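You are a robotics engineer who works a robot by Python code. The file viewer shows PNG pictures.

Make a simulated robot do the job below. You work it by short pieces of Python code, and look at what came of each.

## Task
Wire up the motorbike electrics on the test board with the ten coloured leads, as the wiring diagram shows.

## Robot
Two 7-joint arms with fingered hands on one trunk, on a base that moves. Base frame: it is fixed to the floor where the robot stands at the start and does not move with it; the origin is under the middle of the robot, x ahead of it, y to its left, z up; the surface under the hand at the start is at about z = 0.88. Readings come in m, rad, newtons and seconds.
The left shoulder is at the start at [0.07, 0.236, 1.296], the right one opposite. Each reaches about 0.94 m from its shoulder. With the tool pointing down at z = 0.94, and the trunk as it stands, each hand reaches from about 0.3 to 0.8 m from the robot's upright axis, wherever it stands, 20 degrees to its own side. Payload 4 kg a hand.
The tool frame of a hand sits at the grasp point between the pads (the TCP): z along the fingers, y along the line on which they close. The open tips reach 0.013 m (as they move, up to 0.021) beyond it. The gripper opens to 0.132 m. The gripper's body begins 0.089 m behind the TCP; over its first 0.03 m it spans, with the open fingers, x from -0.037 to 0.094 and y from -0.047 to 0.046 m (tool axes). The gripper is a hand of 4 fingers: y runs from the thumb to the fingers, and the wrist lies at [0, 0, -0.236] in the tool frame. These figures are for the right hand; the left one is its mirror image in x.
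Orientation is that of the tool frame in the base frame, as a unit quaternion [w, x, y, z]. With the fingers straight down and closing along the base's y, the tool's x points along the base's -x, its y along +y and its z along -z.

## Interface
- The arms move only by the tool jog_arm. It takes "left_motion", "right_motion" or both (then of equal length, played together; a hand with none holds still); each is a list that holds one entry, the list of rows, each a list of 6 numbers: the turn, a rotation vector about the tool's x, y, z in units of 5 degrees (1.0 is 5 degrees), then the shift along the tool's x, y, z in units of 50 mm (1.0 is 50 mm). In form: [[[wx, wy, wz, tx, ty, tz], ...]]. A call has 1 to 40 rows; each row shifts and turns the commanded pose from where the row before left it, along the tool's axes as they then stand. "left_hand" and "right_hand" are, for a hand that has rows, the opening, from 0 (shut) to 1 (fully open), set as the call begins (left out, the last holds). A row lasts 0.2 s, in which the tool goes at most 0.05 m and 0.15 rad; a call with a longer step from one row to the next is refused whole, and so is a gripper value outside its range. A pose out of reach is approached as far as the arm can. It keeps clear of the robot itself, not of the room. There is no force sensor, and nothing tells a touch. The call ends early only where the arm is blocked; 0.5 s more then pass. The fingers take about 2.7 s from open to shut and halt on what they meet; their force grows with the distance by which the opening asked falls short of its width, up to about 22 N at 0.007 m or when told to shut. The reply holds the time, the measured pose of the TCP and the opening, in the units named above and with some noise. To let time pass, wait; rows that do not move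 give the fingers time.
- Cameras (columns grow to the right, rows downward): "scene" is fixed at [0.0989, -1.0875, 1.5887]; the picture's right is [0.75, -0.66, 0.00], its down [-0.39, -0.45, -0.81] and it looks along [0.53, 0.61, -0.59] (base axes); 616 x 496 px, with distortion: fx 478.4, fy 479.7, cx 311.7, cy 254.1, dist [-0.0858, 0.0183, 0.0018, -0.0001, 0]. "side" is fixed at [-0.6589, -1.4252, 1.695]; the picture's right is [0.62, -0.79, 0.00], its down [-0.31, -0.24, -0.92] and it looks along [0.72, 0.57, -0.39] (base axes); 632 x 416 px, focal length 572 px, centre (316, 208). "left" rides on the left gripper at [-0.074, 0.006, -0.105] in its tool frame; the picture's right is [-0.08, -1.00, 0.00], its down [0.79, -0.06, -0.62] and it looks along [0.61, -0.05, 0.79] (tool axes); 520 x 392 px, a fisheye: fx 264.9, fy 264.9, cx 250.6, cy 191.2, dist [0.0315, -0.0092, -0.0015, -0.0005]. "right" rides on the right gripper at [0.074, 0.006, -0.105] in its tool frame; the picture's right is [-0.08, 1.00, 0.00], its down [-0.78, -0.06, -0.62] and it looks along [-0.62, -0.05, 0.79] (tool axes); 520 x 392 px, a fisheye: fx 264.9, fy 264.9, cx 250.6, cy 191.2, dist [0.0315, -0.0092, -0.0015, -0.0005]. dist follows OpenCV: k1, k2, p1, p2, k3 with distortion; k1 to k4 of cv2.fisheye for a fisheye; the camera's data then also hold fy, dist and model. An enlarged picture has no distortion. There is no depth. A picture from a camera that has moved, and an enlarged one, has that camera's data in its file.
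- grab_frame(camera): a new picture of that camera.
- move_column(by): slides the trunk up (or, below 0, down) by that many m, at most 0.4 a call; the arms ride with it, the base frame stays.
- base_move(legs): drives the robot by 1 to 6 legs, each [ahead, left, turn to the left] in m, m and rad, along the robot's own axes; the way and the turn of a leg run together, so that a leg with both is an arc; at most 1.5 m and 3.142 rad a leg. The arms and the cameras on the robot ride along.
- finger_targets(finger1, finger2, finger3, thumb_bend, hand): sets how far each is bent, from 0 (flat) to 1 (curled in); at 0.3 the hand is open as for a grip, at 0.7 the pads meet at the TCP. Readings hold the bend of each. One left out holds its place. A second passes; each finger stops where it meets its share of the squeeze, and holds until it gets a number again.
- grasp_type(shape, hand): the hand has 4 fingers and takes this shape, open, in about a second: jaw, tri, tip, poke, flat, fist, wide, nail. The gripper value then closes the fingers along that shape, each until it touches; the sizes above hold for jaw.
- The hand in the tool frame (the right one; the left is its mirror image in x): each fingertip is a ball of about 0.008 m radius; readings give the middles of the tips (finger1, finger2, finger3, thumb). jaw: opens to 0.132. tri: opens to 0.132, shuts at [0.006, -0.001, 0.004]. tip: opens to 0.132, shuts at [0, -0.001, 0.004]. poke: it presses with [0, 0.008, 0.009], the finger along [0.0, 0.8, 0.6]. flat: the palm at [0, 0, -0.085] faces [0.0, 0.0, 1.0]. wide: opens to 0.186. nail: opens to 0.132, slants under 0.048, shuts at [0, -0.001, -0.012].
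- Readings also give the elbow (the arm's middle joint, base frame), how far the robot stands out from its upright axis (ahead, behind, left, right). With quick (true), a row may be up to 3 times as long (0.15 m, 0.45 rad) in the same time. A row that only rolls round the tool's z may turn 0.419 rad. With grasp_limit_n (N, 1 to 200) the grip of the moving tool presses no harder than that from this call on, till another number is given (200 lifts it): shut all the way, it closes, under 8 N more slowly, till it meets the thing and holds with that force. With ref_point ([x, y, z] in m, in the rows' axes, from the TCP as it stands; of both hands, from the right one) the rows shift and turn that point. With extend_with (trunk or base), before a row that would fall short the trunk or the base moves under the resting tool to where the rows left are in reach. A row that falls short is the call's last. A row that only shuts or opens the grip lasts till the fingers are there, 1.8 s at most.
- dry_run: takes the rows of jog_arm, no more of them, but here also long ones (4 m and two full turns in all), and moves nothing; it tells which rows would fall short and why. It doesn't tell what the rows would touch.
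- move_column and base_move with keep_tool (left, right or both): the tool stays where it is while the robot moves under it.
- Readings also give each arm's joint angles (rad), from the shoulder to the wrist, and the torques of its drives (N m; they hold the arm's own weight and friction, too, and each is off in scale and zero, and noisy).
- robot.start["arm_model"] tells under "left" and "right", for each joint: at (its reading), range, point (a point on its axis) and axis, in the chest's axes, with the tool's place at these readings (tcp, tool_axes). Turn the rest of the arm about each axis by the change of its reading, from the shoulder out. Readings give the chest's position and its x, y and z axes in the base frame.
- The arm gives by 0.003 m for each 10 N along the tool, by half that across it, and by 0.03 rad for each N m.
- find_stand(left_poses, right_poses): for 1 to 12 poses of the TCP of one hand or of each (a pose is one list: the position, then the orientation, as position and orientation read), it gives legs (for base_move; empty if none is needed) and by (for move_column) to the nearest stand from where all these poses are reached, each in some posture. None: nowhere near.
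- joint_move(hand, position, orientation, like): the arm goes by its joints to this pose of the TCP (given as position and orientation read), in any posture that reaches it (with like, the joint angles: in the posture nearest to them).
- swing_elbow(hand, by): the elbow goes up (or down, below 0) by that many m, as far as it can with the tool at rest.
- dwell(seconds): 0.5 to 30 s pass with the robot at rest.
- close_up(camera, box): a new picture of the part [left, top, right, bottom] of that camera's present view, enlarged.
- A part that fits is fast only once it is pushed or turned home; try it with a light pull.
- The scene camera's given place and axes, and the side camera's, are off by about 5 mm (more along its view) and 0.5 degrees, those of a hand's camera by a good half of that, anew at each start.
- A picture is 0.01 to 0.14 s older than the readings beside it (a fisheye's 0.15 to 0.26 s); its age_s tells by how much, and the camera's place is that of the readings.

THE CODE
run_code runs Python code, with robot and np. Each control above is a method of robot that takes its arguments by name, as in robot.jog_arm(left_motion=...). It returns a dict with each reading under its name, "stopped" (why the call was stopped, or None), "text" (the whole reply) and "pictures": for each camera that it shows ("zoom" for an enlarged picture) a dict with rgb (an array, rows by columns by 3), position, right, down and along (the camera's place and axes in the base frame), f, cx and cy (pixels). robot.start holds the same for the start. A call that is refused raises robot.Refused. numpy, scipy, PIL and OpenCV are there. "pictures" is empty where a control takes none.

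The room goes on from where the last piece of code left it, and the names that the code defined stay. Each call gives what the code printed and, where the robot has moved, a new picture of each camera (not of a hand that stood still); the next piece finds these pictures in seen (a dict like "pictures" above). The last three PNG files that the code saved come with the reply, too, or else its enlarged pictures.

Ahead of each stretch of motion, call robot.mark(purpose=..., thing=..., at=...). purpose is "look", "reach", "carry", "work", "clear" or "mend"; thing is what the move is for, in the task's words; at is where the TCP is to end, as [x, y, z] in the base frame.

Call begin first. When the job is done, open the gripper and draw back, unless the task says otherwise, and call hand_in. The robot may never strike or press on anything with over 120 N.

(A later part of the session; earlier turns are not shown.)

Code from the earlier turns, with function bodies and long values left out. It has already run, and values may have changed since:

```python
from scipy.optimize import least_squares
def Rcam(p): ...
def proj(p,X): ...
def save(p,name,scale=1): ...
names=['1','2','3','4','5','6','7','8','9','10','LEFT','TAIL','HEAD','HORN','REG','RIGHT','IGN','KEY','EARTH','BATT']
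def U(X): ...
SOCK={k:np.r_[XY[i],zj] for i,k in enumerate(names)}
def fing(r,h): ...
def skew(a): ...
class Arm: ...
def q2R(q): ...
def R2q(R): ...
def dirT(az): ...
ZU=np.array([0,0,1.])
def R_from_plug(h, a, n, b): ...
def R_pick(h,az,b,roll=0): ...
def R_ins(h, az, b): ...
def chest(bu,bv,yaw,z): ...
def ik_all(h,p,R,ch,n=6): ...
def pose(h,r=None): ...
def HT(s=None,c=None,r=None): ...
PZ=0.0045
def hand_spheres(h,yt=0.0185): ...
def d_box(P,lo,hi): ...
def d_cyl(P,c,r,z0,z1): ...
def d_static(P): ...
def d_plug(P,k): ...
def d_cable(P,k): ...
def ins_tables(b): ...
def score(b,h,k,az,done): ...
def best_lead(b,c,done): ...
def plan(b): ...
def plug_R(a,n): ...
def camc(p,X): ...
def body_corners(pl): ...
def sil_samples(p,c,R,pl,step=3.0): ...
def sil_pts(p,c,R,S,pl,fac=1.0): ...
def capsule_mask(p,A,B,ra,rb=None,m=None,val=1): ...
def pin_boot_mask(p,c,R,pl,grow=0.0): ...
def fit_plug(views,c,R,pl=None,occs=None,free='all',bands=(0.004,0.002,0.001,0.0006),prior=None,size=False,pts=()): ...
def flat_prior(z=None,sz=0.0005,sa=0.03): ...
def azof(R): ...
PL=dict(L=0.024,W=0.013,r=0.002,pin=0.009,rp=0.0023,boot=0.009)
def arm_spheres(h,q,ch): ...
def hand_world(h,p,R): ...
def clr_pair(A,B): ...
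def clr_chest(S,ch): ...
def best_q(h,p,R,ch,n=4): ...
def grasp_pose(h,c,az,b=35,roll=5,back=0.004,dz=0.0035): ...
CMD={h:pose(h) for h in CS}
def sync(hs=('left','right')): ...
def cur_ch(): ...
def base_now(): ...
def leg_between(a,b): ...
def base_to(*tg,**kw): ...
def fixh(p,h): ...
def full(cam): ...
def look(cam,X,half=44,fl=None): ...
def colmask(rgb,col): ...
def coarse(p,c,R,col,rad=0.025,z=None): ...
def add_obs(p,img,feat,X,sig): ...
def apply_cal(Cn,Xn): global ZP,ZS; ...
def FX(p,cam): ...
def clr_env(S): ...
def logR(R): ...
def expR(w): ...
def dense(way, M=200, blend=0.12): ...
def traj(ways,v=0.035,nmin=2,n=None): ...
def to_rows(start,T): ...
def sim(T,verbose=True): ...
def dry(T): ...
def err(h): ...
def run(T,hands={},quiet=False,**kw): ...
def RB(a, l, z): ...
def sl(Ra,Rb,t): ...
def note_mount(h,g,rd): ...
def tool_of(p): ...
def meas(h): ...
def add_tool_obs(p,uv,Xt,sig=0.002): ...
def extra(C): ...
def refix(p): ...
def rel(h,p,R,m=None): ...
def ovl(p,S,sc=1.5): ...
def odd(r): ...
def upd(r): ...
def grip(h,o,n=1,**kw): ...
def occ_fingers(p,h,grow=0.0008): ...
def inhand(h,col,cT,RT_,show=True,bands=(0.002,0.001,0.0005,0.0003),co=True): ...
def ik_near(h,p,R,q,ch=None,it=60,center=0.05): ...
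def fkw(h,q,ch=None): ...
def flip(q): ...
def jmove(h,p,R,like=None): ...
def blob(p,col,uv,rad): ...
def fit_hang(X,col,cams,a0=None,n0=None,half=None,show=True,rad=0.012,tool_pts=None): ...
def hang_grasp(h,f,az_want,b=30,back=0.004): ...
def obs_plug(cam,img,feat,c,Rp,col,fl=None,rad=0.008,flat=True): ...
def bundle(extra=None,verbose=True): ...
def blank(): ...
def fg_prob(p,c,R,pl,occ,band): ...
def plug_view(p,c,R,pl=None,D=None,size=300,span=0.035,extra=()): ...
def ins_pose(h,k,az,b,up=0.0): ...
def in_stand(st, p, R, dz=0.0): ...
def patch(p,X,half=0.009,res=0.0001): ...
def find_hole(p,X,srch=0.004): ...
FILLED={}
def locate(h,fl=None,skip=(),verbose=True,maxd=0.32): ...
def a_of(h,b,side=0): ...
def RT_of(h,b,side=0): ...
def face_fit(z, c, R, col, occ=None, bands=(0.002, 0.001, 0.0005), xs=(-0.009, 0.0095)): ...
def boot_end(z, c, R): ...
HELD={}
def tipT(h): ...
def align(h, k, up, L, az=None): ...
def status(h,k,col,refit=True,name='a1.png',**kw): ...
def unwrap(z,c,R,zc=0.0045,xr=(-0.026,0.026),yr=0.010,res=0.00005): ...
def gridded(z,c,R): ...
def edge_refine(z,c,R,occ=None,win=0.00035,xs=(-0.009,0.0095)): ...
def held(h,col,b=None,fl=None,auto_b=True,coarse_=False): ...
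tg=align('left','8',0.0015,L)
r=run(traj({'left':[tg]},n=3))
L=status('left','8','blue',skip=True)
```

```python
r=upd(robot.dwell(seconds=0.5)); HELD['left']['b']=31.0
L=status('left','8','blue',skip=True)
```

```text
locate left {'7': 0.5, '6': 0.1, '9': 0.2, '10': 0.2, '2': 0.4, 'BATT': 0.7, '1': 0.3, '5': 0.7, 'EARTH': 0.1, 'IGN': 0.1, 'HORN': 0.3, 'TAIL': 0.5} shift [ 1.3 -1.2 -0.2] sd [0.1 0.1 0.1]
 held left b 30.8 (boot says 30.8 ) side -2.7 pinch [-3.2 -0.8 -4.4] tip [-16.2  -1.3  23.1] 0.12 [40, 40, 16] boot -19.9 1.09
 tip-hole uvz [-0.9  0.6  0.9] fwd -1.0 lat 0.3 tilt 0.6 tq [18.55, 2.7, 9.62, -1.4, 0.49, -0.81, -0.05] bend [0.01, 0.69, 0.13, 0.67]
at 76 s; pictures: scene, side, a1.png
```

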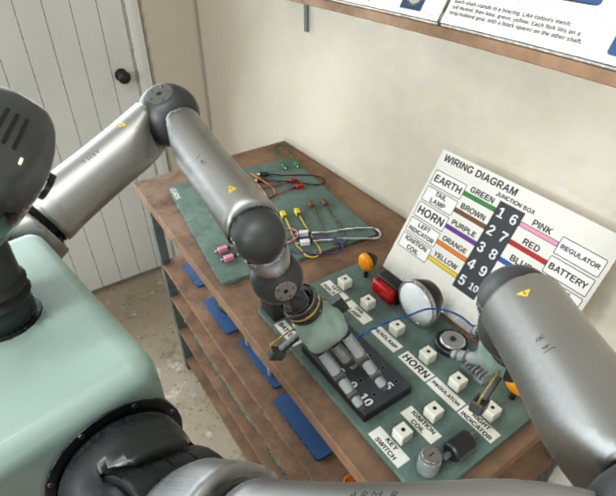

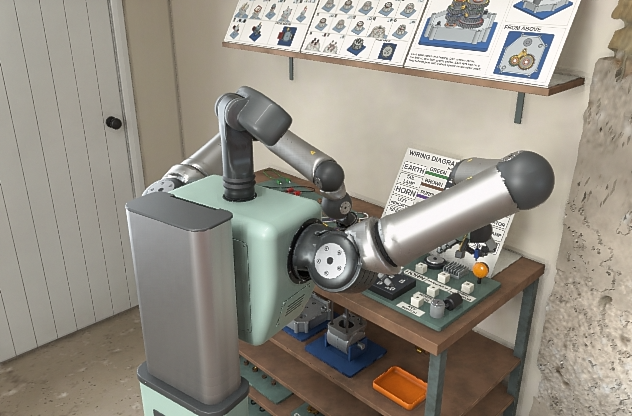

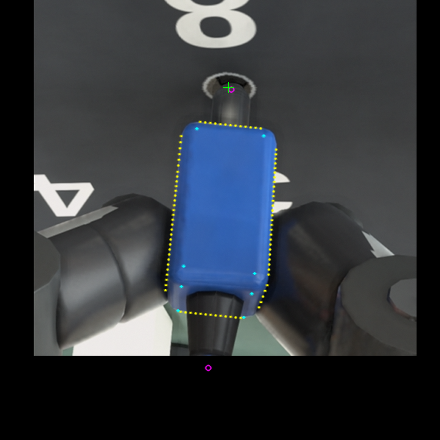

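```python
def settle(T,n=2):
    return {h:v+[v[-1]]*n for h,v in T.items()}
robot.mark(purpose='work',thing='blue plug into junction box 8',at=[float(x) for x in L['p']-ZU*0.01])
t1=align('left','8',-0.0003,L); t2=align('left','8',-0.0025,L); t3=align('left','8',-0.005,L)
r=run(settle({'left':[t1,t2,t3]})); L=status('left','8','blue',skip=True)
```

```text
ran left t 77.5 err [ 0.5 -1.9  1.5] 0.23 open 0.103 q [ 1.96  0.14 -1.82  2.07 -1.12 -0.29  1.5 ]
 locate left {'7': 0.6, '6': 0.6, '9': 0.2, '10': 0.3, '2': 0.4, '1': 0.3, '5': 0.3, 'EARTH': 0.3, 'IGN': 0.4, 'HORN': 0.6, 'TAIL': 0.7} shift [ 1.2 -1.4 -1.3] sd [0.1 0.1 0.1]
 held left b 32.4 (boot says 32.4 ) side -3.0 pinch [-2.8 -0.9 -4.5] tip [-16.6  -1.4  22.2] 0.14 [40, 40, 16] boot -20.0 0.95
 tip-hole uvz [ 0.2 -0.1 -2.4] fwd 0.2 lat -0.0 tilt 1.2 tq [16.83, 1.72, 8.08, 0.16, 0.54, -0.19, -0.03] bend [0.01, 0.69, 0.13, 0.67]
at 77 s; pictures: scene, left, side, a1.png
```

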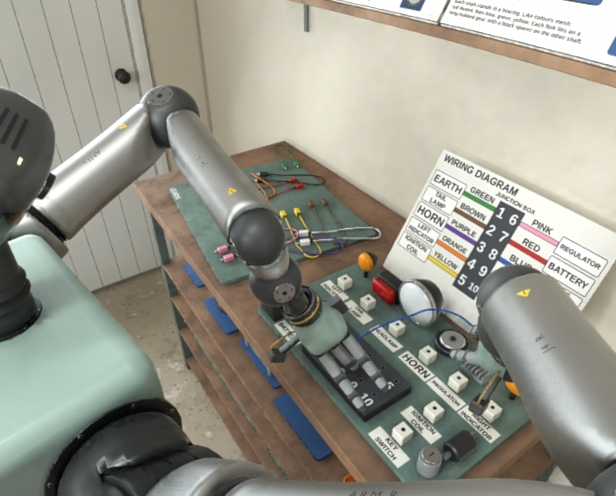

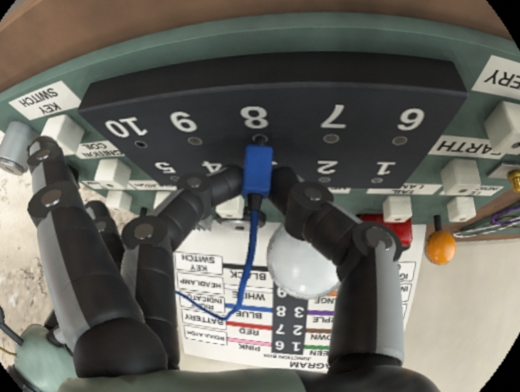

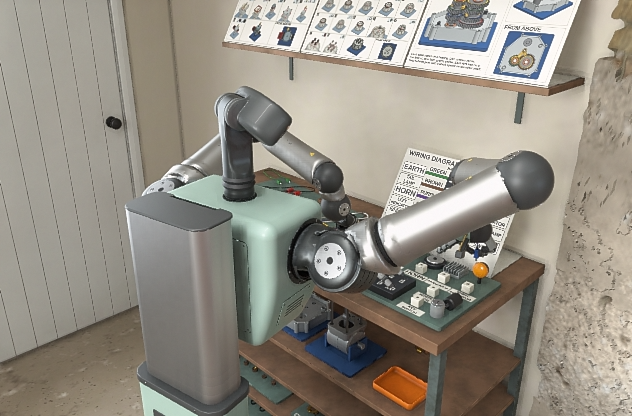

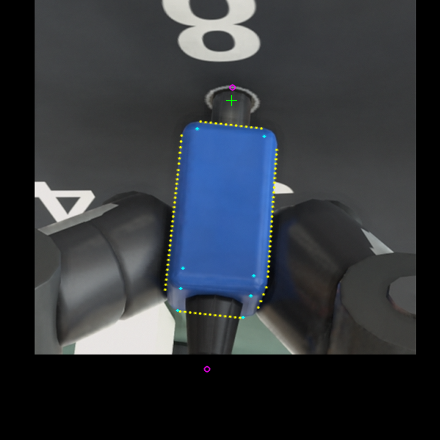

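```python
def down(h,d,n=3,dxy=np.zeros(3),st=2):
    p,R=CMD[h]; return run(settle({h:[(p+(dxy-ZU*d)*(i+1)/n,R) for i in range(n)]},st),quiet=True)
r=down('left',0.0065); L=status('left','8','blue',skip=True)
```

```text
locate left {'7': 0.6, '6': 0.4, '9': 0.4, '10': 0.8, 'HORN': 16.2} shift [ 1.6 -1.4  2. ] sd [0.2 0.3 0.3]
 held left b 33.8 (boot says 33.8 ) side -3.5 pinch [-2.4 -1.  -4.6] tip [-16.8  -1.4  21.5] 0.06 [39, 40, 16] boot -19.95 1.0
 tip-hole uvz [-0.6  0.  -6.6] fwd -0.5 lat -0.2 tilt 2.9 tq [14.35, 0.26, 6.76, 0.52, 0.56, 0.24, 0.02] bend [0.01, 0.69, 0.13, 0.67]
at 79 s; pictures: scene, left, side, a1.png
```

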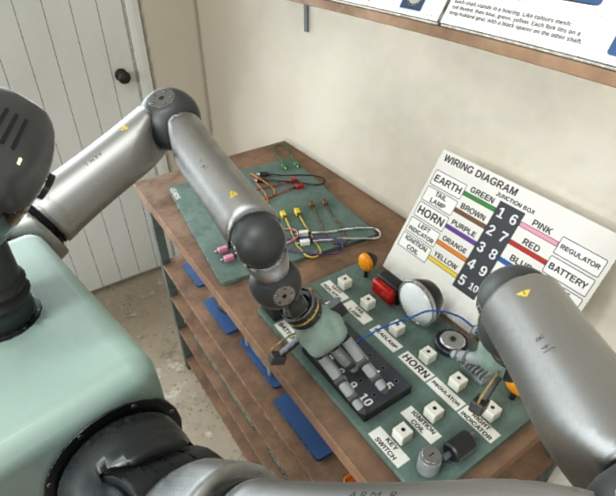

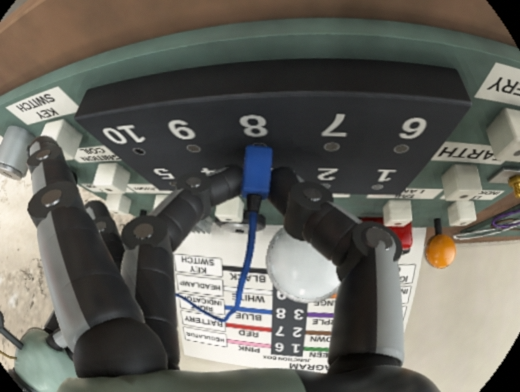

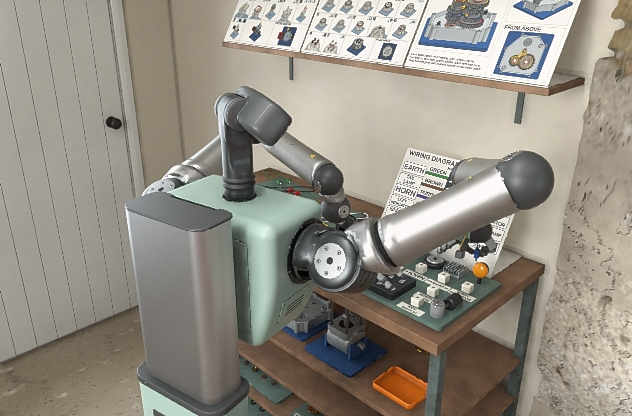

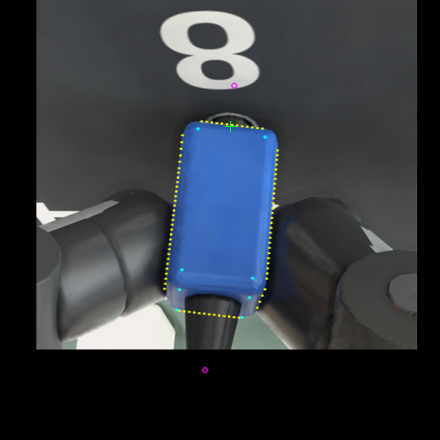

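```python
def locate(h,fl=None,skip=(),verbose=True,maxd=0.32):
    fl=fl or full(h); ob=[]; zs=[]
    for k in sorted(names,key=lambda k:np.linalg.norm(SOCK[k]-fl['position'])):
        if k in FILLED or k in skip: continue
        X=SOCK[k]; d=X-fl['position']; u=proj(fl,X)
        if np.linalg.norm(d)>maxd or camc(fl,X)[2]<0.03 or not(12<u[0]<508 and 12<u[1]<380) or -d[2]/np.linalg.norm(d)<0.17: continue
        z=next((z for z in zs if np.abs(proj(z,X)-260).max()<200),None)
        if z is None: z=look(h,X,55,fl); zs.append(z)
        Xo,s=find_hole(z,X,0.004 if -d[2]/np.linalg.norm(d)>0.45 else 0.007)
        if s>0.42: dd=camc(fl,Xo); ob.append((k,dd/np.linalg.norm(dd),s))
    R0=Rcam(fl); o0=fl['position']
    def res(x,raw=False):
        R=R0@expR(x[:3]*1e-3); o=o0+x[3:]*1e-3; e=[]
        for k,d,s in ob: v=(SOCK[k]-o)@R; e.append((v/np.linalg.norm(v)-d)/0.0005)
        e=np.array(e).reshape(-1,3)
        if raw: return np.linalg.norm(e,axis=1)
        e=e/np.sqrt(np.sqrt(1+(e*e).sum(1,keepdims=True)/2)); return np.r_[e.ravel(),x[:3]/2,x[3:]/1.3]
    while True:
        s=least_squares(res,np.zeros(6)); e=res(s.x,True)
        if len(e) and e.max()>2.5: ob.pop(int(np.argmax(e)))
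        else: break
    R=R0@expR(s.x[:3]*1e-3); o=o0+s.x[3:]*1e-3; sd=np.sqrt(np.diag(np.linalg.inv(s.jac.T@s.jac)))
    if verbose: print(' locate',h,[k for k,_,_ in ob],'max',round(e.max(),1) if len(e) else None,'shift',np.round(U(s.x[3:]),1),'sd',np.round(sd[3:],1))
    dR=R@R0.T; corr=lambda p: dict(p,position=o,right=R[:,0],down=R[:,1],along=R[:,2])
    pm,Rm=tool_of(fl); return dict(p=o+dR@(pm-o0),R=dR@Rm,corr=corr,fl=fl,ob=ob)
r=down('left',0.0045); L=status('left','8','blue',skip=True)
```

```text
locate left ['7', '6', '9', '10', '1', '5', 'EARTH', 'IGN', 'HORN', 'TAIL'] max 0.8 shift [ 1.6  0.4 -1. ] sd [0.1 0.1 0.1]
 held left b 33.1 (boot says 33.1 ) side -3.1 pinch [-2.  -1.1 -4.7] tip [-16.5  -1.2  21.3] 0.05 [40, 40, 16] boot -19.85 0.88
 tip-hole uvz [-0.6  0.  -8.8] fwd -0.6 lat -0.2 tilt 1.6 tq [12.68, 0.89, 5.94, 1.06, 0.6, 1.0, -0.07] bend [0.01, 0.69, 0.13, 0.67]
at 80 s; pictures: scene, side, a1.png
```

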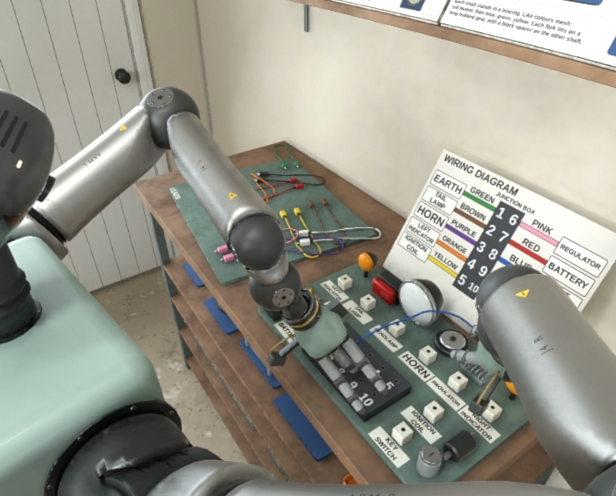

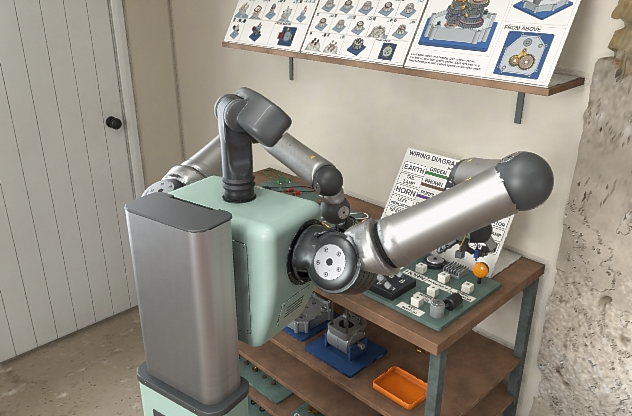

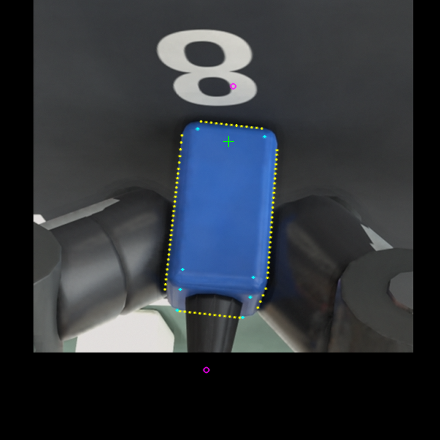

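```python
PL['W']=0.01306
r=down('left',-0.0066,n=2); L=status('left','8','blue',skip=True)
```

```text
locate left ['9', '10', '1', '5', 'EARTH', 'IGN'] max 1.5 shift [ 2.3 -0.6  1.7] sd [0.1 0.2 0.2]
 held left b 33.1 (boot says 33.1 ) side -3.1 pinch [-3.2 -1.  -4. ] tip [-16.6  -1.3  22.6] 0.06 [40, 40, 16] boot -19.9 0.99
 tip-hole uvz [-0.2 -0.  -9.2] fwd -0.2 lat -0.1 tilt 2.1 tq [17.5, 1.72, 9.62, -0.95, 0.72, -0.9, -0.03] bend [0.01, 0.69, 0.12, 0.67]
at 81 s; pictures: scene, side, a1.png
```

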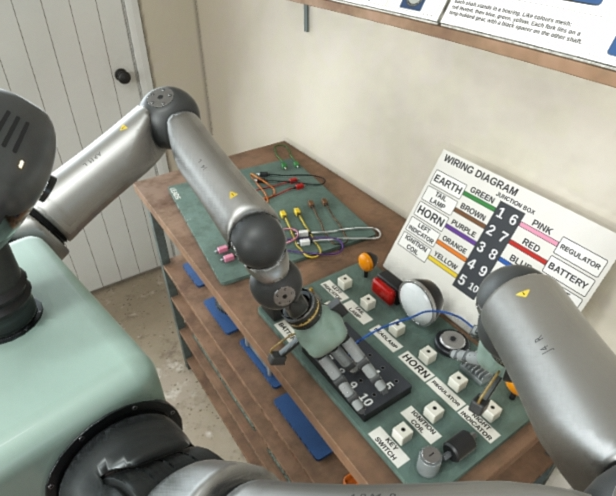

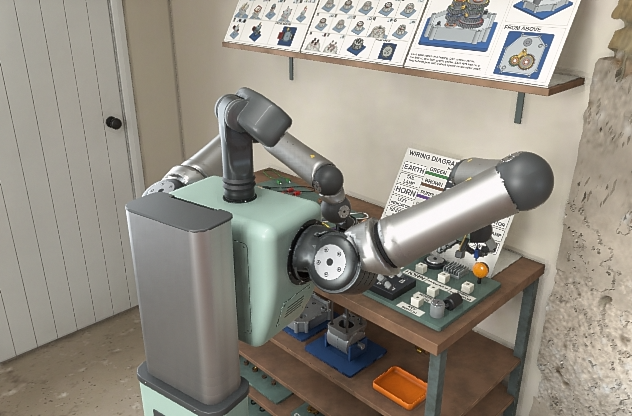

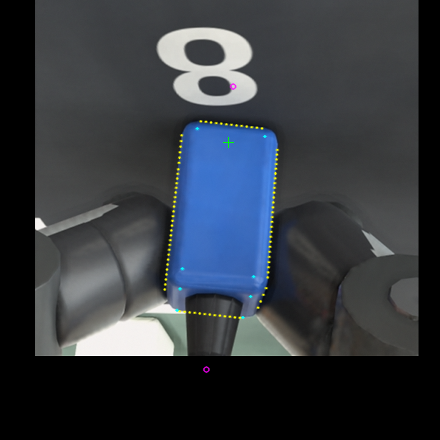

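```python
r=down('left',-0.0013,n=1); L=status('left','8','blue',skip=True)
tip=L['p']+L['R']@tipT('left')
if (tip-SOCK['8'])[2]<-0.0085:
    p,R=CMD['left']; hz=R[:,2]*[1,1,0]; hz/=np.linalg.norm(hz); end=p-hz*0.08+ZU*0.11+dirT(90)*0.06
    robot.mark(purpose='clear',thing='blue plug in junction box 8',at=[float(x) for x in end])
    r=upd(robot.finger_targets(finger2=0.625,thumb_bend=0.625,hand='left')); fing(r,'left')
    FILLED['8']='blue'
    T=traj({'left':[(p-hz*0.03+ZU*0.02,R),(end,R)]},v=0.025); sim(T)
    if dry(T): r=run(T)
    save(look('scene',SOCK['8']+ZU*0.02,30),'a2.png')
```

```text
locate left ['10', '1', '5', 'EARTH', 'IGN'] max 0.9 shift [ 2.3 -0.7  1.5] sd [0.1 0.2 0.2]
 held left b 33.1 (boot says 33.1 ) side -3.2 pinch [-3.5 -1.  -4. ] tip [-16.7  -1.3  22.9] 0.07 [40, 40, 16] boot -19.9 1.04
 tip-hole uvz [-0.3 -0.1 -9.2] fwd -0.2 lat -0.1 tilt 2.1 tq [19.69, 2.42, 10.57, -2.27, 0.69, -1.63, -0.1] bend [0.01, 0.68, 0.12, 0.67]
left 82.3 0.1146 fingers [0.0, 0.62, 0.12, 0.61] [[-0.0233, 0.1032, -0.0135], [0.0006, 0.0218, 0.0044], [0.0234, 0.0893, -0.0018], [-0.0007, -0.0222, 0.0029]]
 sim left jm,arm,hand,err [0.091 0.181 0.011 0.   ] [ 2.3   0.46 -1.72  2.42 -1.14  0.01  1.61]
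 sim rows 10 pair 0.109
 dry: every row is in reach
 ran left t 84.8 err [ 0.5 -2.6  0.2] 0.17 open 0.1145 q [ 2.21  0.46 -1.63  2.42 -1.23 -0.    1.62]
at 85 s; pictures: scene, left, side, a1.png, a2.png
```

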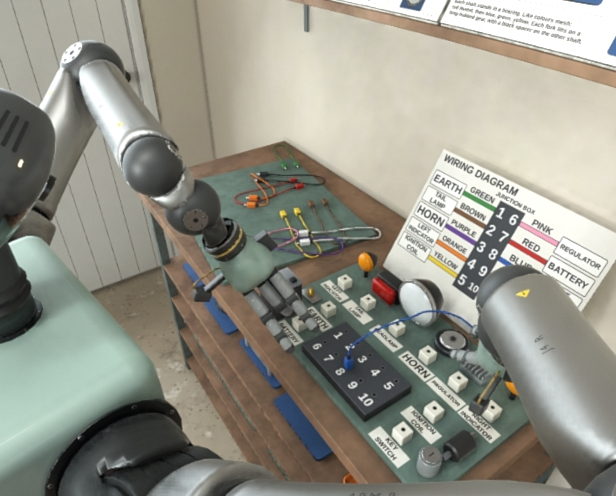

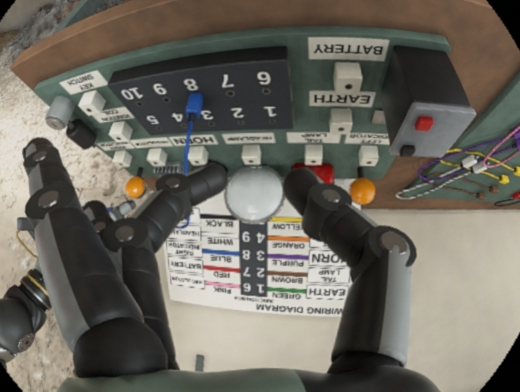

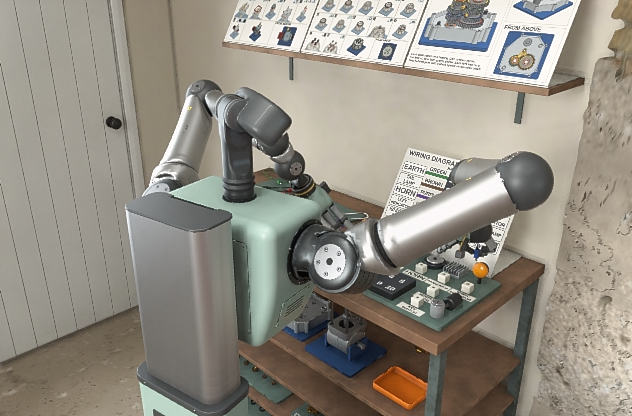

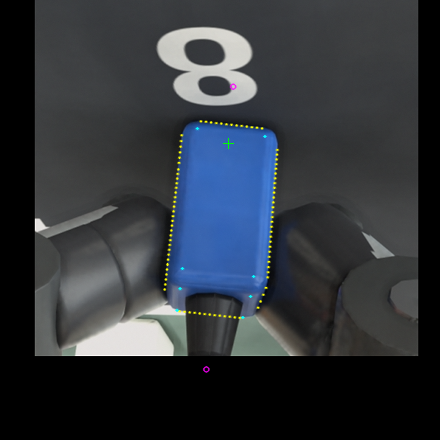

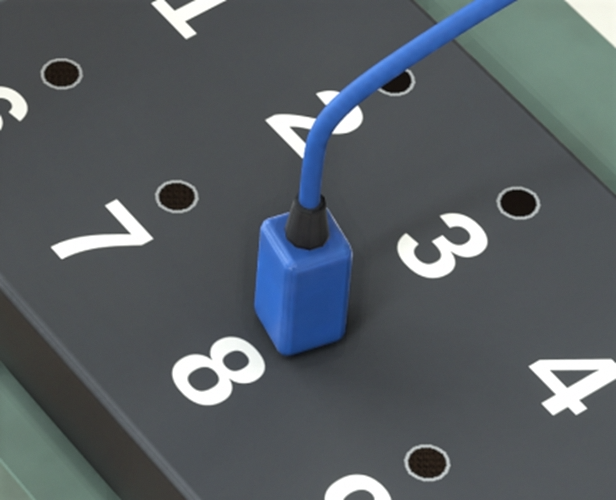

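```python
robot.mark(purpose='carry',thing='blue plug to right indicator',at=[float(x) for x in SOCK['RIGHT']+ZU*0.02])
r=upd(robot.finger_targets(finger1=0.0,finger3=0.0,hand='right')); fing(r,'right')
L=locate('right'); z,f=held('right','blue',fl=L['fl']); tg=align('right','RIGHT',0.004,L)
T=settle(traj({'right':[(tg[0]+ZU*0.015,tg[1]),tg]},v=0.015)); sim(T)
if dry(T): r=run(T); L=status('right','RIGHT','blue')
```

```text
right 85.7 0.1045 fingers [0.02, 0.68, 0.02, 0.68] [[0.0223, 0.1012, -0.012], [0.0005, 0.0113, 0.0049], [-0.0233, 0.1023, -0.0122], [-0.0005, -0.0146, 0.0034]]
 locate right ['RIGHT', 'REG', 'HORN'] max 0.5 shift [ 0.8  0.4 -0.8] sd [0.4 0.3 0.4]
 held right b 41.0 (boot says 41.0 ) side -1.8 pinch [-4.7 -0.2  6.5] tip [11.9 -2.  28.2] 0.17 [17, 15, 16] boot -20.15 0.91
 sim right jm,arm,hand,err [0.284 0.15  0.022 0.   ] [-0.59  2.1   0.39  2.23 -0.61 -0.35  0.84]
 sim rows 9 pair 0.199
 dry: every row is in reach
 ran right t 87.6 err [-0.6  0.2 -1.3] 0.09 open 0.1058 q [-0.59  2.09  0.4   2.24 -0.62 -0.36  0.84]
 locate right ['IGN', 'RIGHT', 'REG', 'HORN'] max 0.6 shift [1.4 0.2 0. ] sd [0.1 0.2 0.2]
 held right b 38.4 (boot says 38.4 ) side -1.7 pinch [-4.3 -0.2  5. ] tip [11.8 -1.9 27.4] 0.12 [16, 15, 11] boot -19.7 0.81
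 tip-hole uvz [-0.3 -0.2  4.4] fwd -0.4 lat -0.1 tilt 2.6 tq [11.42, 8.28, 9.29, -3.11, 1.19, -0.52, 0.02] bend [0.01, 0.68, 0.0, 0.68]
at 88 s; pictures: scene, right, side, a1.png
```

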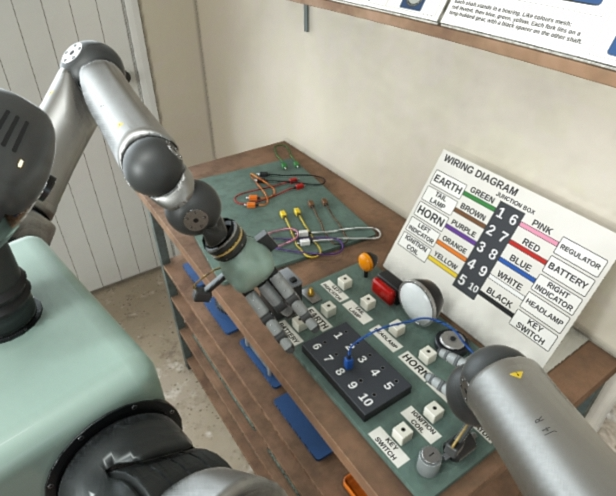

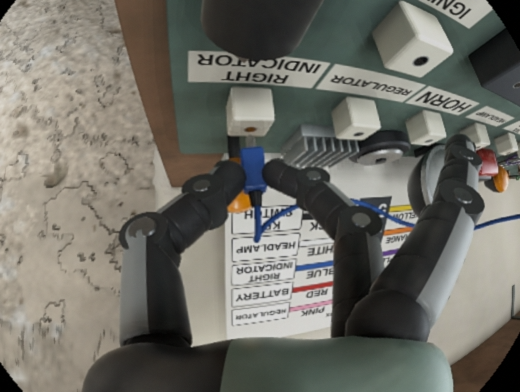

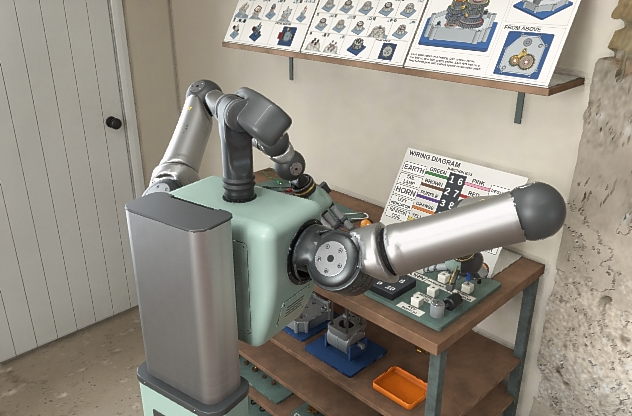

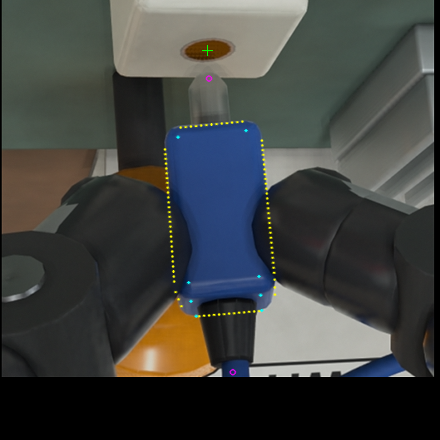

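```python
robot.mark(purpose='work',thing='blue plug into right indicator',at=[float(x) for x in L['p']-ZU*0.013])
z,f=held('right','blue',b=37.5,auto_b=False)
r=run(settle({'right':[align('right','RIGHT',u,L) for u in (0.002,-0.0003,-0.003,-0.0055)]})); L=status('right','RIGHT','blue',skip=True)
```

```text
held right b 37.5 (boot says 38.3 ) side -1.7 pinch [-5.  -0.2  6.3] tip [10.8 -1.9 28.9] 0.14 [16, 8, 12] boot -19.7 0.8
 ran right t 88.9 err [2.  0.8 1.3] 0.13 open 0.1058 q [-0.62  2.14  0.42  2.2  -0.64 -0.29  0.88]
 locate right ['IGN', 'REG', 'HORN'] max 0.3 shift [ 1.2  0.2 -0.1] sd [0.2 0.3 0.3]
 held right b 35.8 (boot says 35.8 ) side -1.8 pinch [-3.6 -0.2  4.2] tip [11.  -2.  26.9] 0.13 [15, 11, 13] boot -19.7 0.88
 tip-hole uvz [-0.9 -0.  -1.7] fwd -0.9 lat 0.3 tilt 1.8 tq [10.8, 7.42, 8.07, -3.25, 0.68, -0.13, 0.02] bend [0.01, 0.68, 0.0, 0.68]
at 89 s; pictures: scene, right, side, a1.png
```

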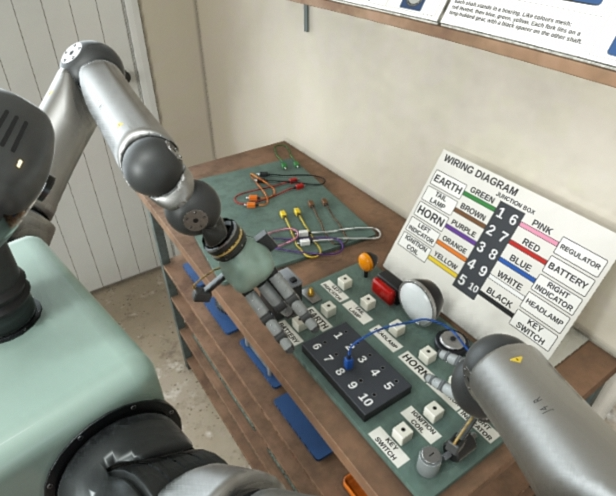

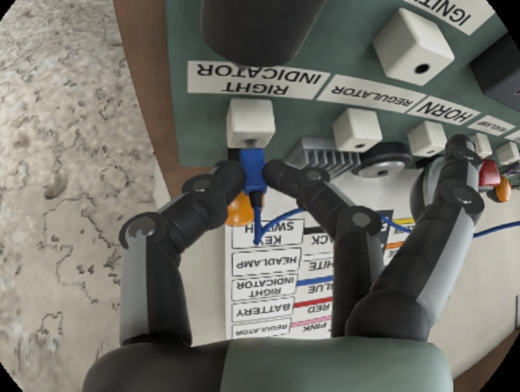

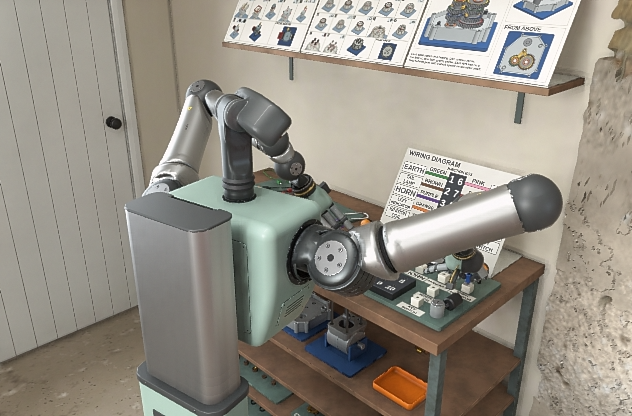

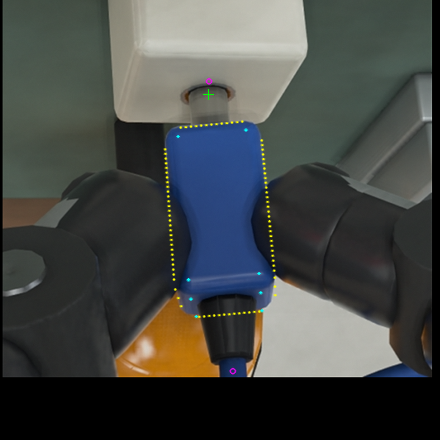

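```python
r=down('right',0.0065); L=status('right','RIGHT','blue',skip=True)
```

```text
locate right ['IGN', 'REG', 'HORN'] max 1.2 shift [ 0.7  0.  -1. ] sd [0.2 0.3 0.3]
 held right b 33.8 (boot says 33.8 ) side -2.7 pinch [-2.5 -0.3  3.5] tip [10.2 -2.4 25.9] 0.21 [15, 12, 16] boot -19.75 0.78
 tip-hole uvz [-0.9  0.1 -4.3] fwd -0.8 lat 0.3 tilt 4.1 tq [8.17, 7.46, 5.81, -2.17, 0.22, 0.52, 0.06] bend [0.01, 0.68, 0.0, 0.67]
at 90 s; pictures: scene, right, side, a1.png
```

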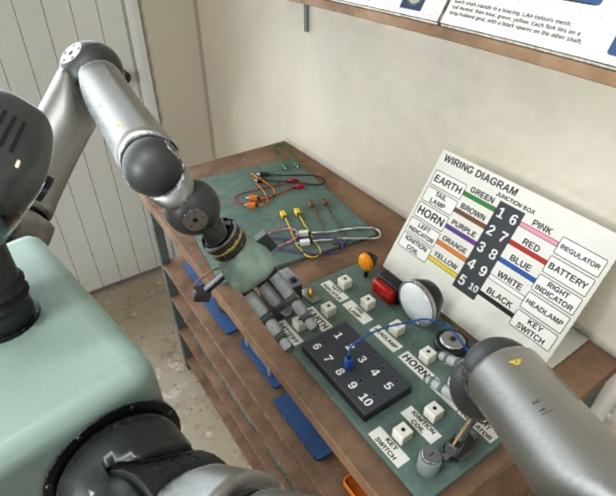

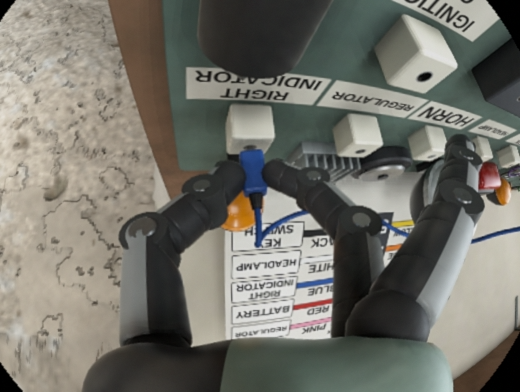

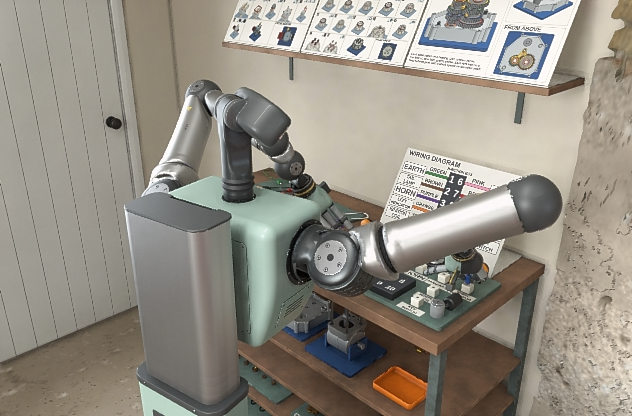

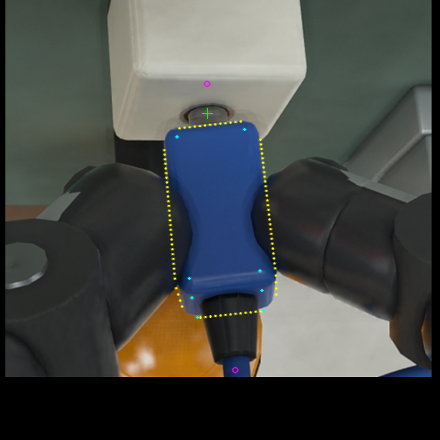

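```python
hz=L['R'][:,2]*[1,1,0]; hz/=np.linalg.norm(hz)
r=down('right',0.007,dxy=hz*0.0008); L=status('right','RIGHT','blue',skip=True)
```

```text
locate right ['IGN', 'REG', 'HORN'] max 1.0 shift [-0.2 -0.1 -0.5] sd [0.2 0.3 0.3]
 held right b 37.4 (boot says 37.4 ) side -2.6 pinch [ 1.2 -1.3  5.7] tip [ 7.4 -3.2 23.6] 0.09 [15, 5, 12] boot -20.05 0.76
 tip-hole uvz [-0.1 -0.1 -8.2] fwd -0.1 lat -0.0 tilt 0.9 tq [8.94, 7.27, 6.59, -3.05, 0.51, 0.05, 0.02] bend [0.01, 0.69, 0.0, 0.68]
at 91 s; pictures: scene, right, side, a1.png
```

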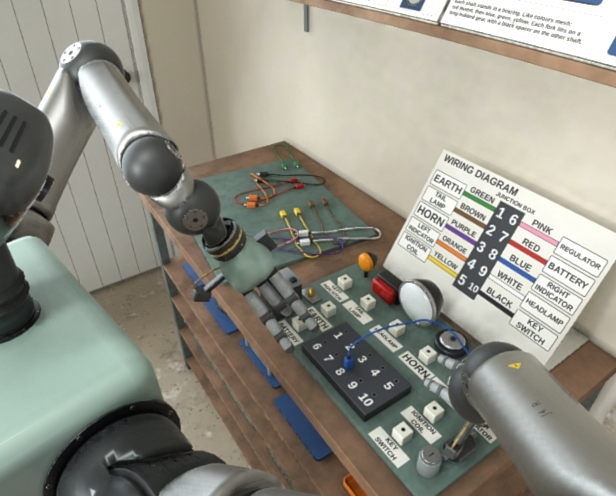

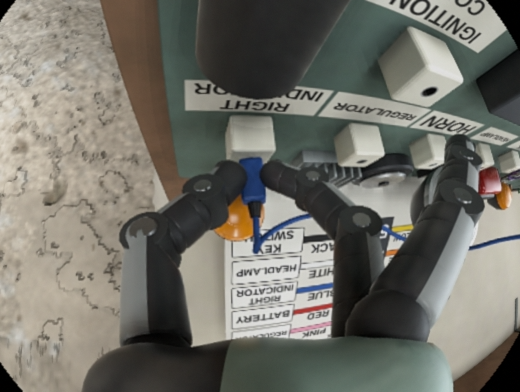

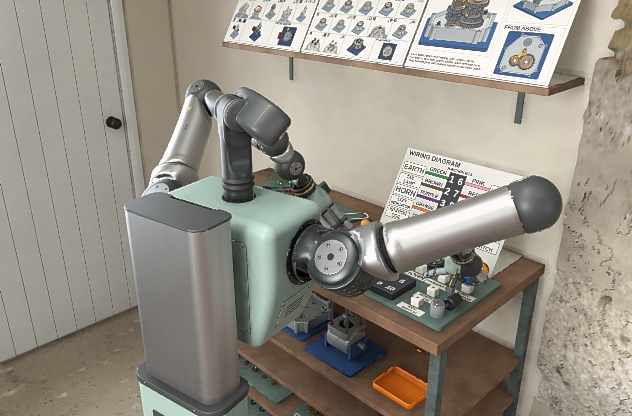

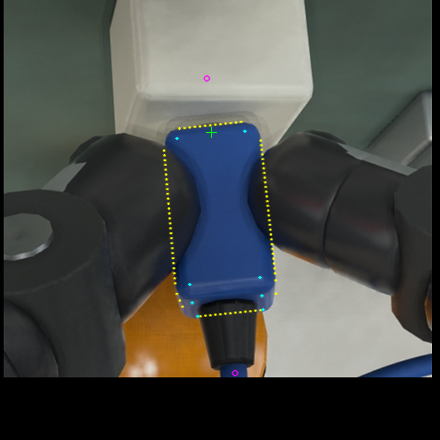

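```python
robot.mark(purpose='mend',thing='blue plug in right indicator',at=[float(x) for x in SOCK['RIGHT']+ZU*0.019])
r=upd(robot.jog_arm(left_motion=[[[0.0]*6]],left_hand=0.04/0.132,right_motion=[to_rows(CMD['right'],[(CMD['right'][0]+ZU*0.0015,CMD['right'][1])])])); CMD['right']=(CMD['right'][0]+ZU*0.0015,CMD['right'][1]); fing(r,'left')
```

```text
left 92.4 0.0401 tip [0.02, 0.58, 0.04, 0.58] [[-0.0229, 0.1004, -0.01], [-0.0001, 0.0285, 0.0049], [0.0235, 0.0977, -0.008], [0.0007, -0.0291, 0.0028]]
at 92 s; pictures: scene, left, side
```

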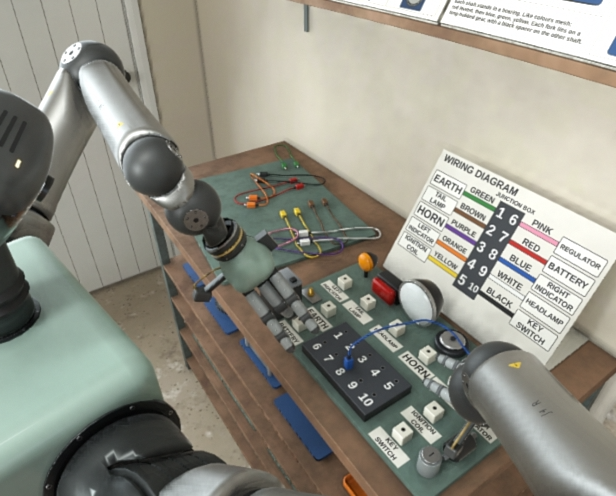

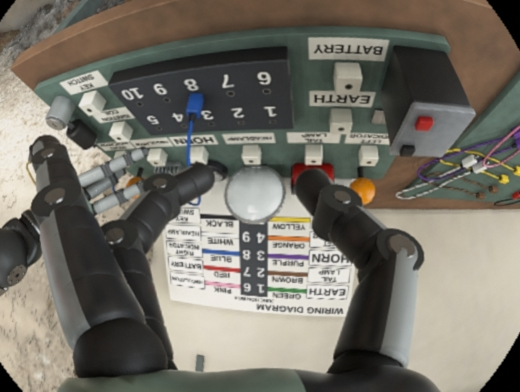

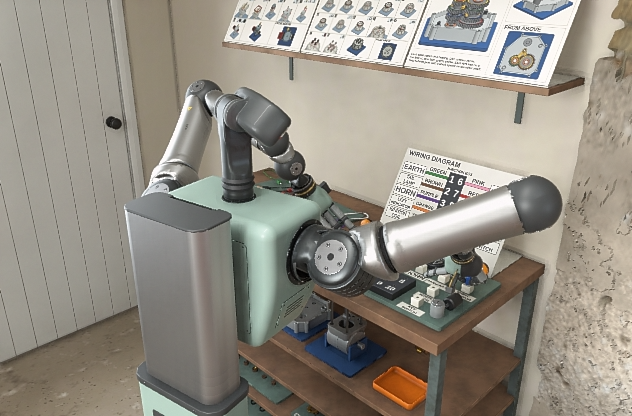

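```python
r=grip('right',0.022/0.132,n=2)
L=locate('right',skip=('RIGHT',)); R=expR(np.cross(hz,ZU)*np.radians(-3))@L['R']
p=SOCK['RIGHT']+ZU*0.018-R@np.array([0,-0.0015,PZ])
r=run(settle(traj({'right':[rel('right',p,R,(L['p'],L['R']))]},n=3)))
L=locate('right',skip=('RIGHT',)); HELD['right'].update(c=(SOCK['RIGHT']+ZU*0.0128-L['p'])@L['R'],b=float(np.degrees(np.arccos(-L['R'][2,2]))),occ=False)
L=status('right','RIGHT','blue',skip=True)
```

```text
grip right t 94.1 open 0.0235 [0.0, 0.63, 0.0, 0.63] [0.0012, 0.0192, 0.0049] [-0.0004, -0.0207, 0.0021]
 locate right ['IGN', 'REG', 'HORN'] max 0.2 shift [ 0.4 -0.4 -1.1] sd [0.2 0.3 0.3]
 ran right t 95.2 err [ 1.7 -0.9 -1.5] 0.32 open 0.0234 q [-0.64  2.18  0.44  2.15 -0.66 -0.22  0.9 ]
 locate right ['IGN', 'REG', 'HORN', 'HEAD'] max 0.8 shift [ 0.6  0.8 -1.6] sd [0.2 0.2 0.3]
 locate right ['IGN', 'REG', 'HORN', 'HEAD'] max 0.8 shift [ 0.6  0.8 -1.6] sd [0.2 0.2 0.3]
 held right b 33.9 (boot says 33.9 ) side -2.1 pinch [-6.7  0.6 -0.6] tip [15.9 -1.5 27.2] 0.2 [40, 40, 16] boot -19.85 1.18
 tip-hole uvz [ 0.3  0.2 -9.1] fwd 0.4 lat 0.1 tilt 1.1 tq [12.98, 7.57, 9.12, -3.7, 1.03, -0.5, 0.05] bend [0.0, 0.64, 0.0, 0.63]
at 95 s; pictures: scene, right, side, a1.png
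```

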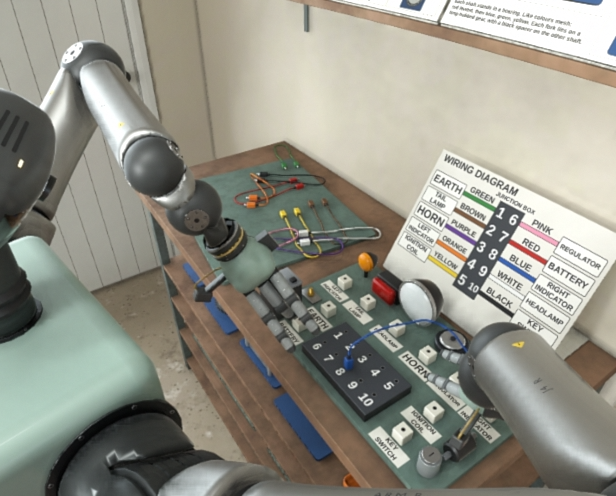

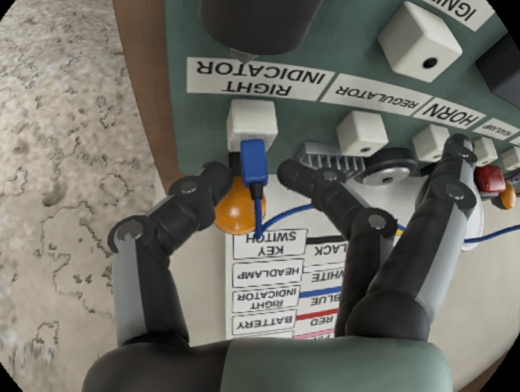

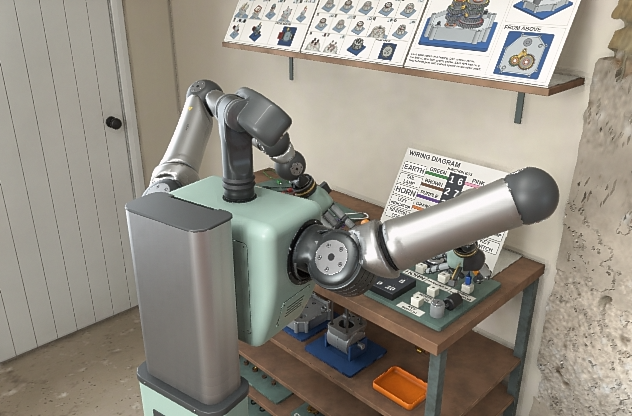

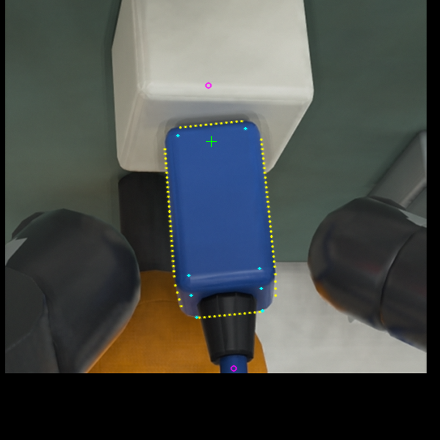

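```python
robot.mark(purpose='work',thing='blue plug in right indicator',at=[float(x) for x in L['p']])
r=down('right',0.002,n=1,st=0)
r=upd(robot.finger_targets(finger2=0.75,thumb_bend=0.75,hand='right')); fing(r,'right')
r=down('right',0.005,n=2); fing(r,'right'); L=status('right','RIGHT','blue',skip=True)
r=down('right',-0.007,n=2); L=status('right','RIGHT','blue',skip=True)
```

```text
right 97.0 0.101 fingers [0.0, 0.66, 0.0, 0.69] [[0.0228, 0.1034, -0.0132], [0.0, 0.0151, 0.0051], [-0.0224, 0.103, -0.0116], [-0.0002, -0.0102, 0.0027]]
right 97.9 0.1009 fingers [0.0, 0.66, 0.0, 0.69] [[0.0228, 0.1034, -0.0132], [0.0, 0.0151, 0.0051], [-0.0224, 0.103, -0.0116], [-0.0003, -0.0082, 0.0025]]
 locate right ['IGN', 'REG', 'HEAD'] max 0.9 shift [ 0.7  0.8 -0.3] sd [0.2 0.2 0.3]
 held right b 37.5 (boot says 37.5 ) side -5.4 pinch [-4.7  4.3  0.9] tip [15.1  0.8 25.7] 0.51 [40, 20, 16] boot -20.15 1.04
 tip-hole uvz [ 0.8  0.  -9.8] fwd 0.8 lat -0.2 tilt 4.9 tq [9.33, 6.88, 7.79, -0.1, 1.34, 1.27, 0.05] bend [0.0, 0.66, 0.0, 0.69]
 locate right ['IGN', 'REG', 'HEAD'] max 0.5 shift [ 0.1  0.5 -0.4] sd [0.2 0.2 0.3]
 held right b 39.1 (boot says 39.1 ) side -5.0 pinch [-5.3  4.6  0.9] tip [16.1  1.2 25.7] 0.37 [39, 15, 16] boot -19.75 1.07
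 tip-hole uvz [-0.4 -0.  -9.5] fwd -0.4 lat 0.1 tilt 6.0 tq [13.11, 7.53, 10.45, -2.17, 1.74, -0.1, 0.03] bend [0.0, 0.66, 0.0, 0.69]
at 99 s; pictures: scene, right, side, a1.png
```

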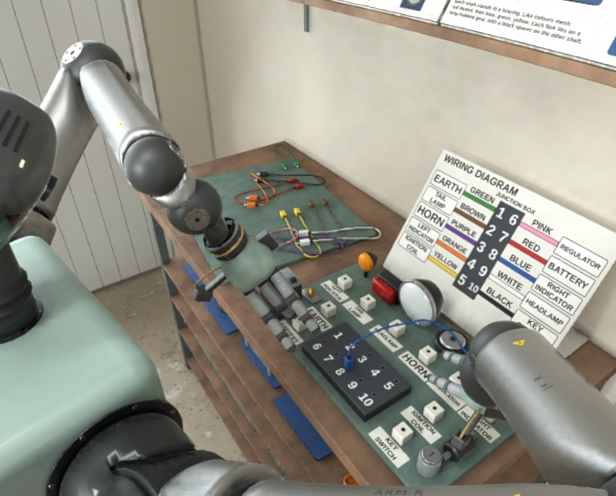

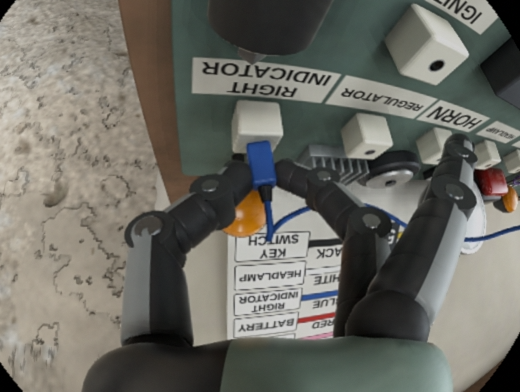

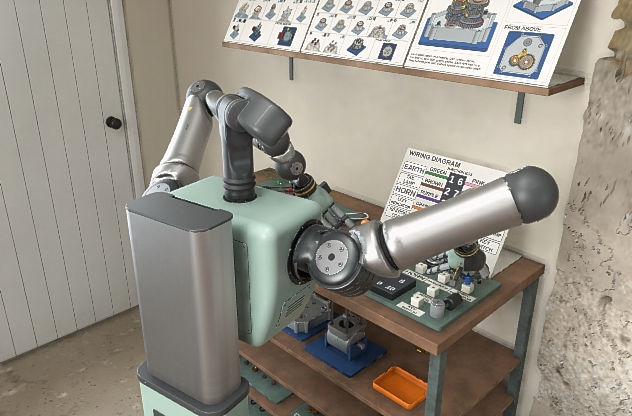

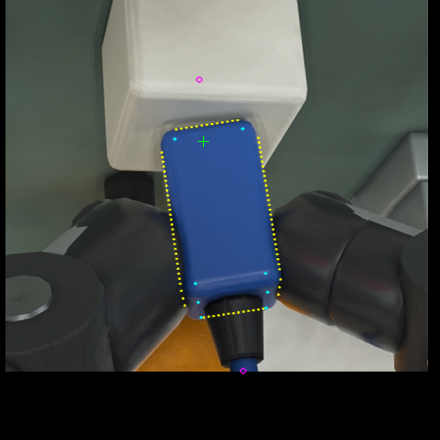

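```python
p,R=CMD['right']; end=p-hz*0.08+ZU*0.12-dirT(90)*0.02
robot.mark(purpose='clear',thing='blue plug in right indicator',at=[float(x) for x in end])
r=grip('right',0.024/0.132,n=2); FILLED['RIGHT']='blue'
T=traj({'right':[(p-hz*0.025+ZU*0.025,R),(end,R)]},v=0.025); sim(T)
if dry(T): r=run(settle(T,1))
fl=full('right'); save(np.hstack([look('right',SOCK['RIGHT']+ZU*0.012,30,fl)['rgb'][10:510],look('scene',SOCK['RIGHT']+ZU*0.012,30)['rgb']]),'a1.png')
```

```text
grip right t 100.4 open 0.0263 [0.0, 0.63, 0.0, 0.62] [-0.0004, 0.0194, 0.0044] [0.0003, -0.0213, 0.0029]
 sim right jm,arm,hand,err [0.172 0.161 0.017 0.   ] [ 0.    2.03  0.27  2.34 -0.99  0.06  0.93]
 sim rows 9 pair 0.16
 dry: every row is in reach
 ran right t 102.6 err [ 0.1 -0.6 -1.8] 0.15 open 0.0262 q [-0.02  1.96  0.33  2.35 -1.06  0.05  0.92]
at 103 s; pictures: scene, right, side, a1.png
```

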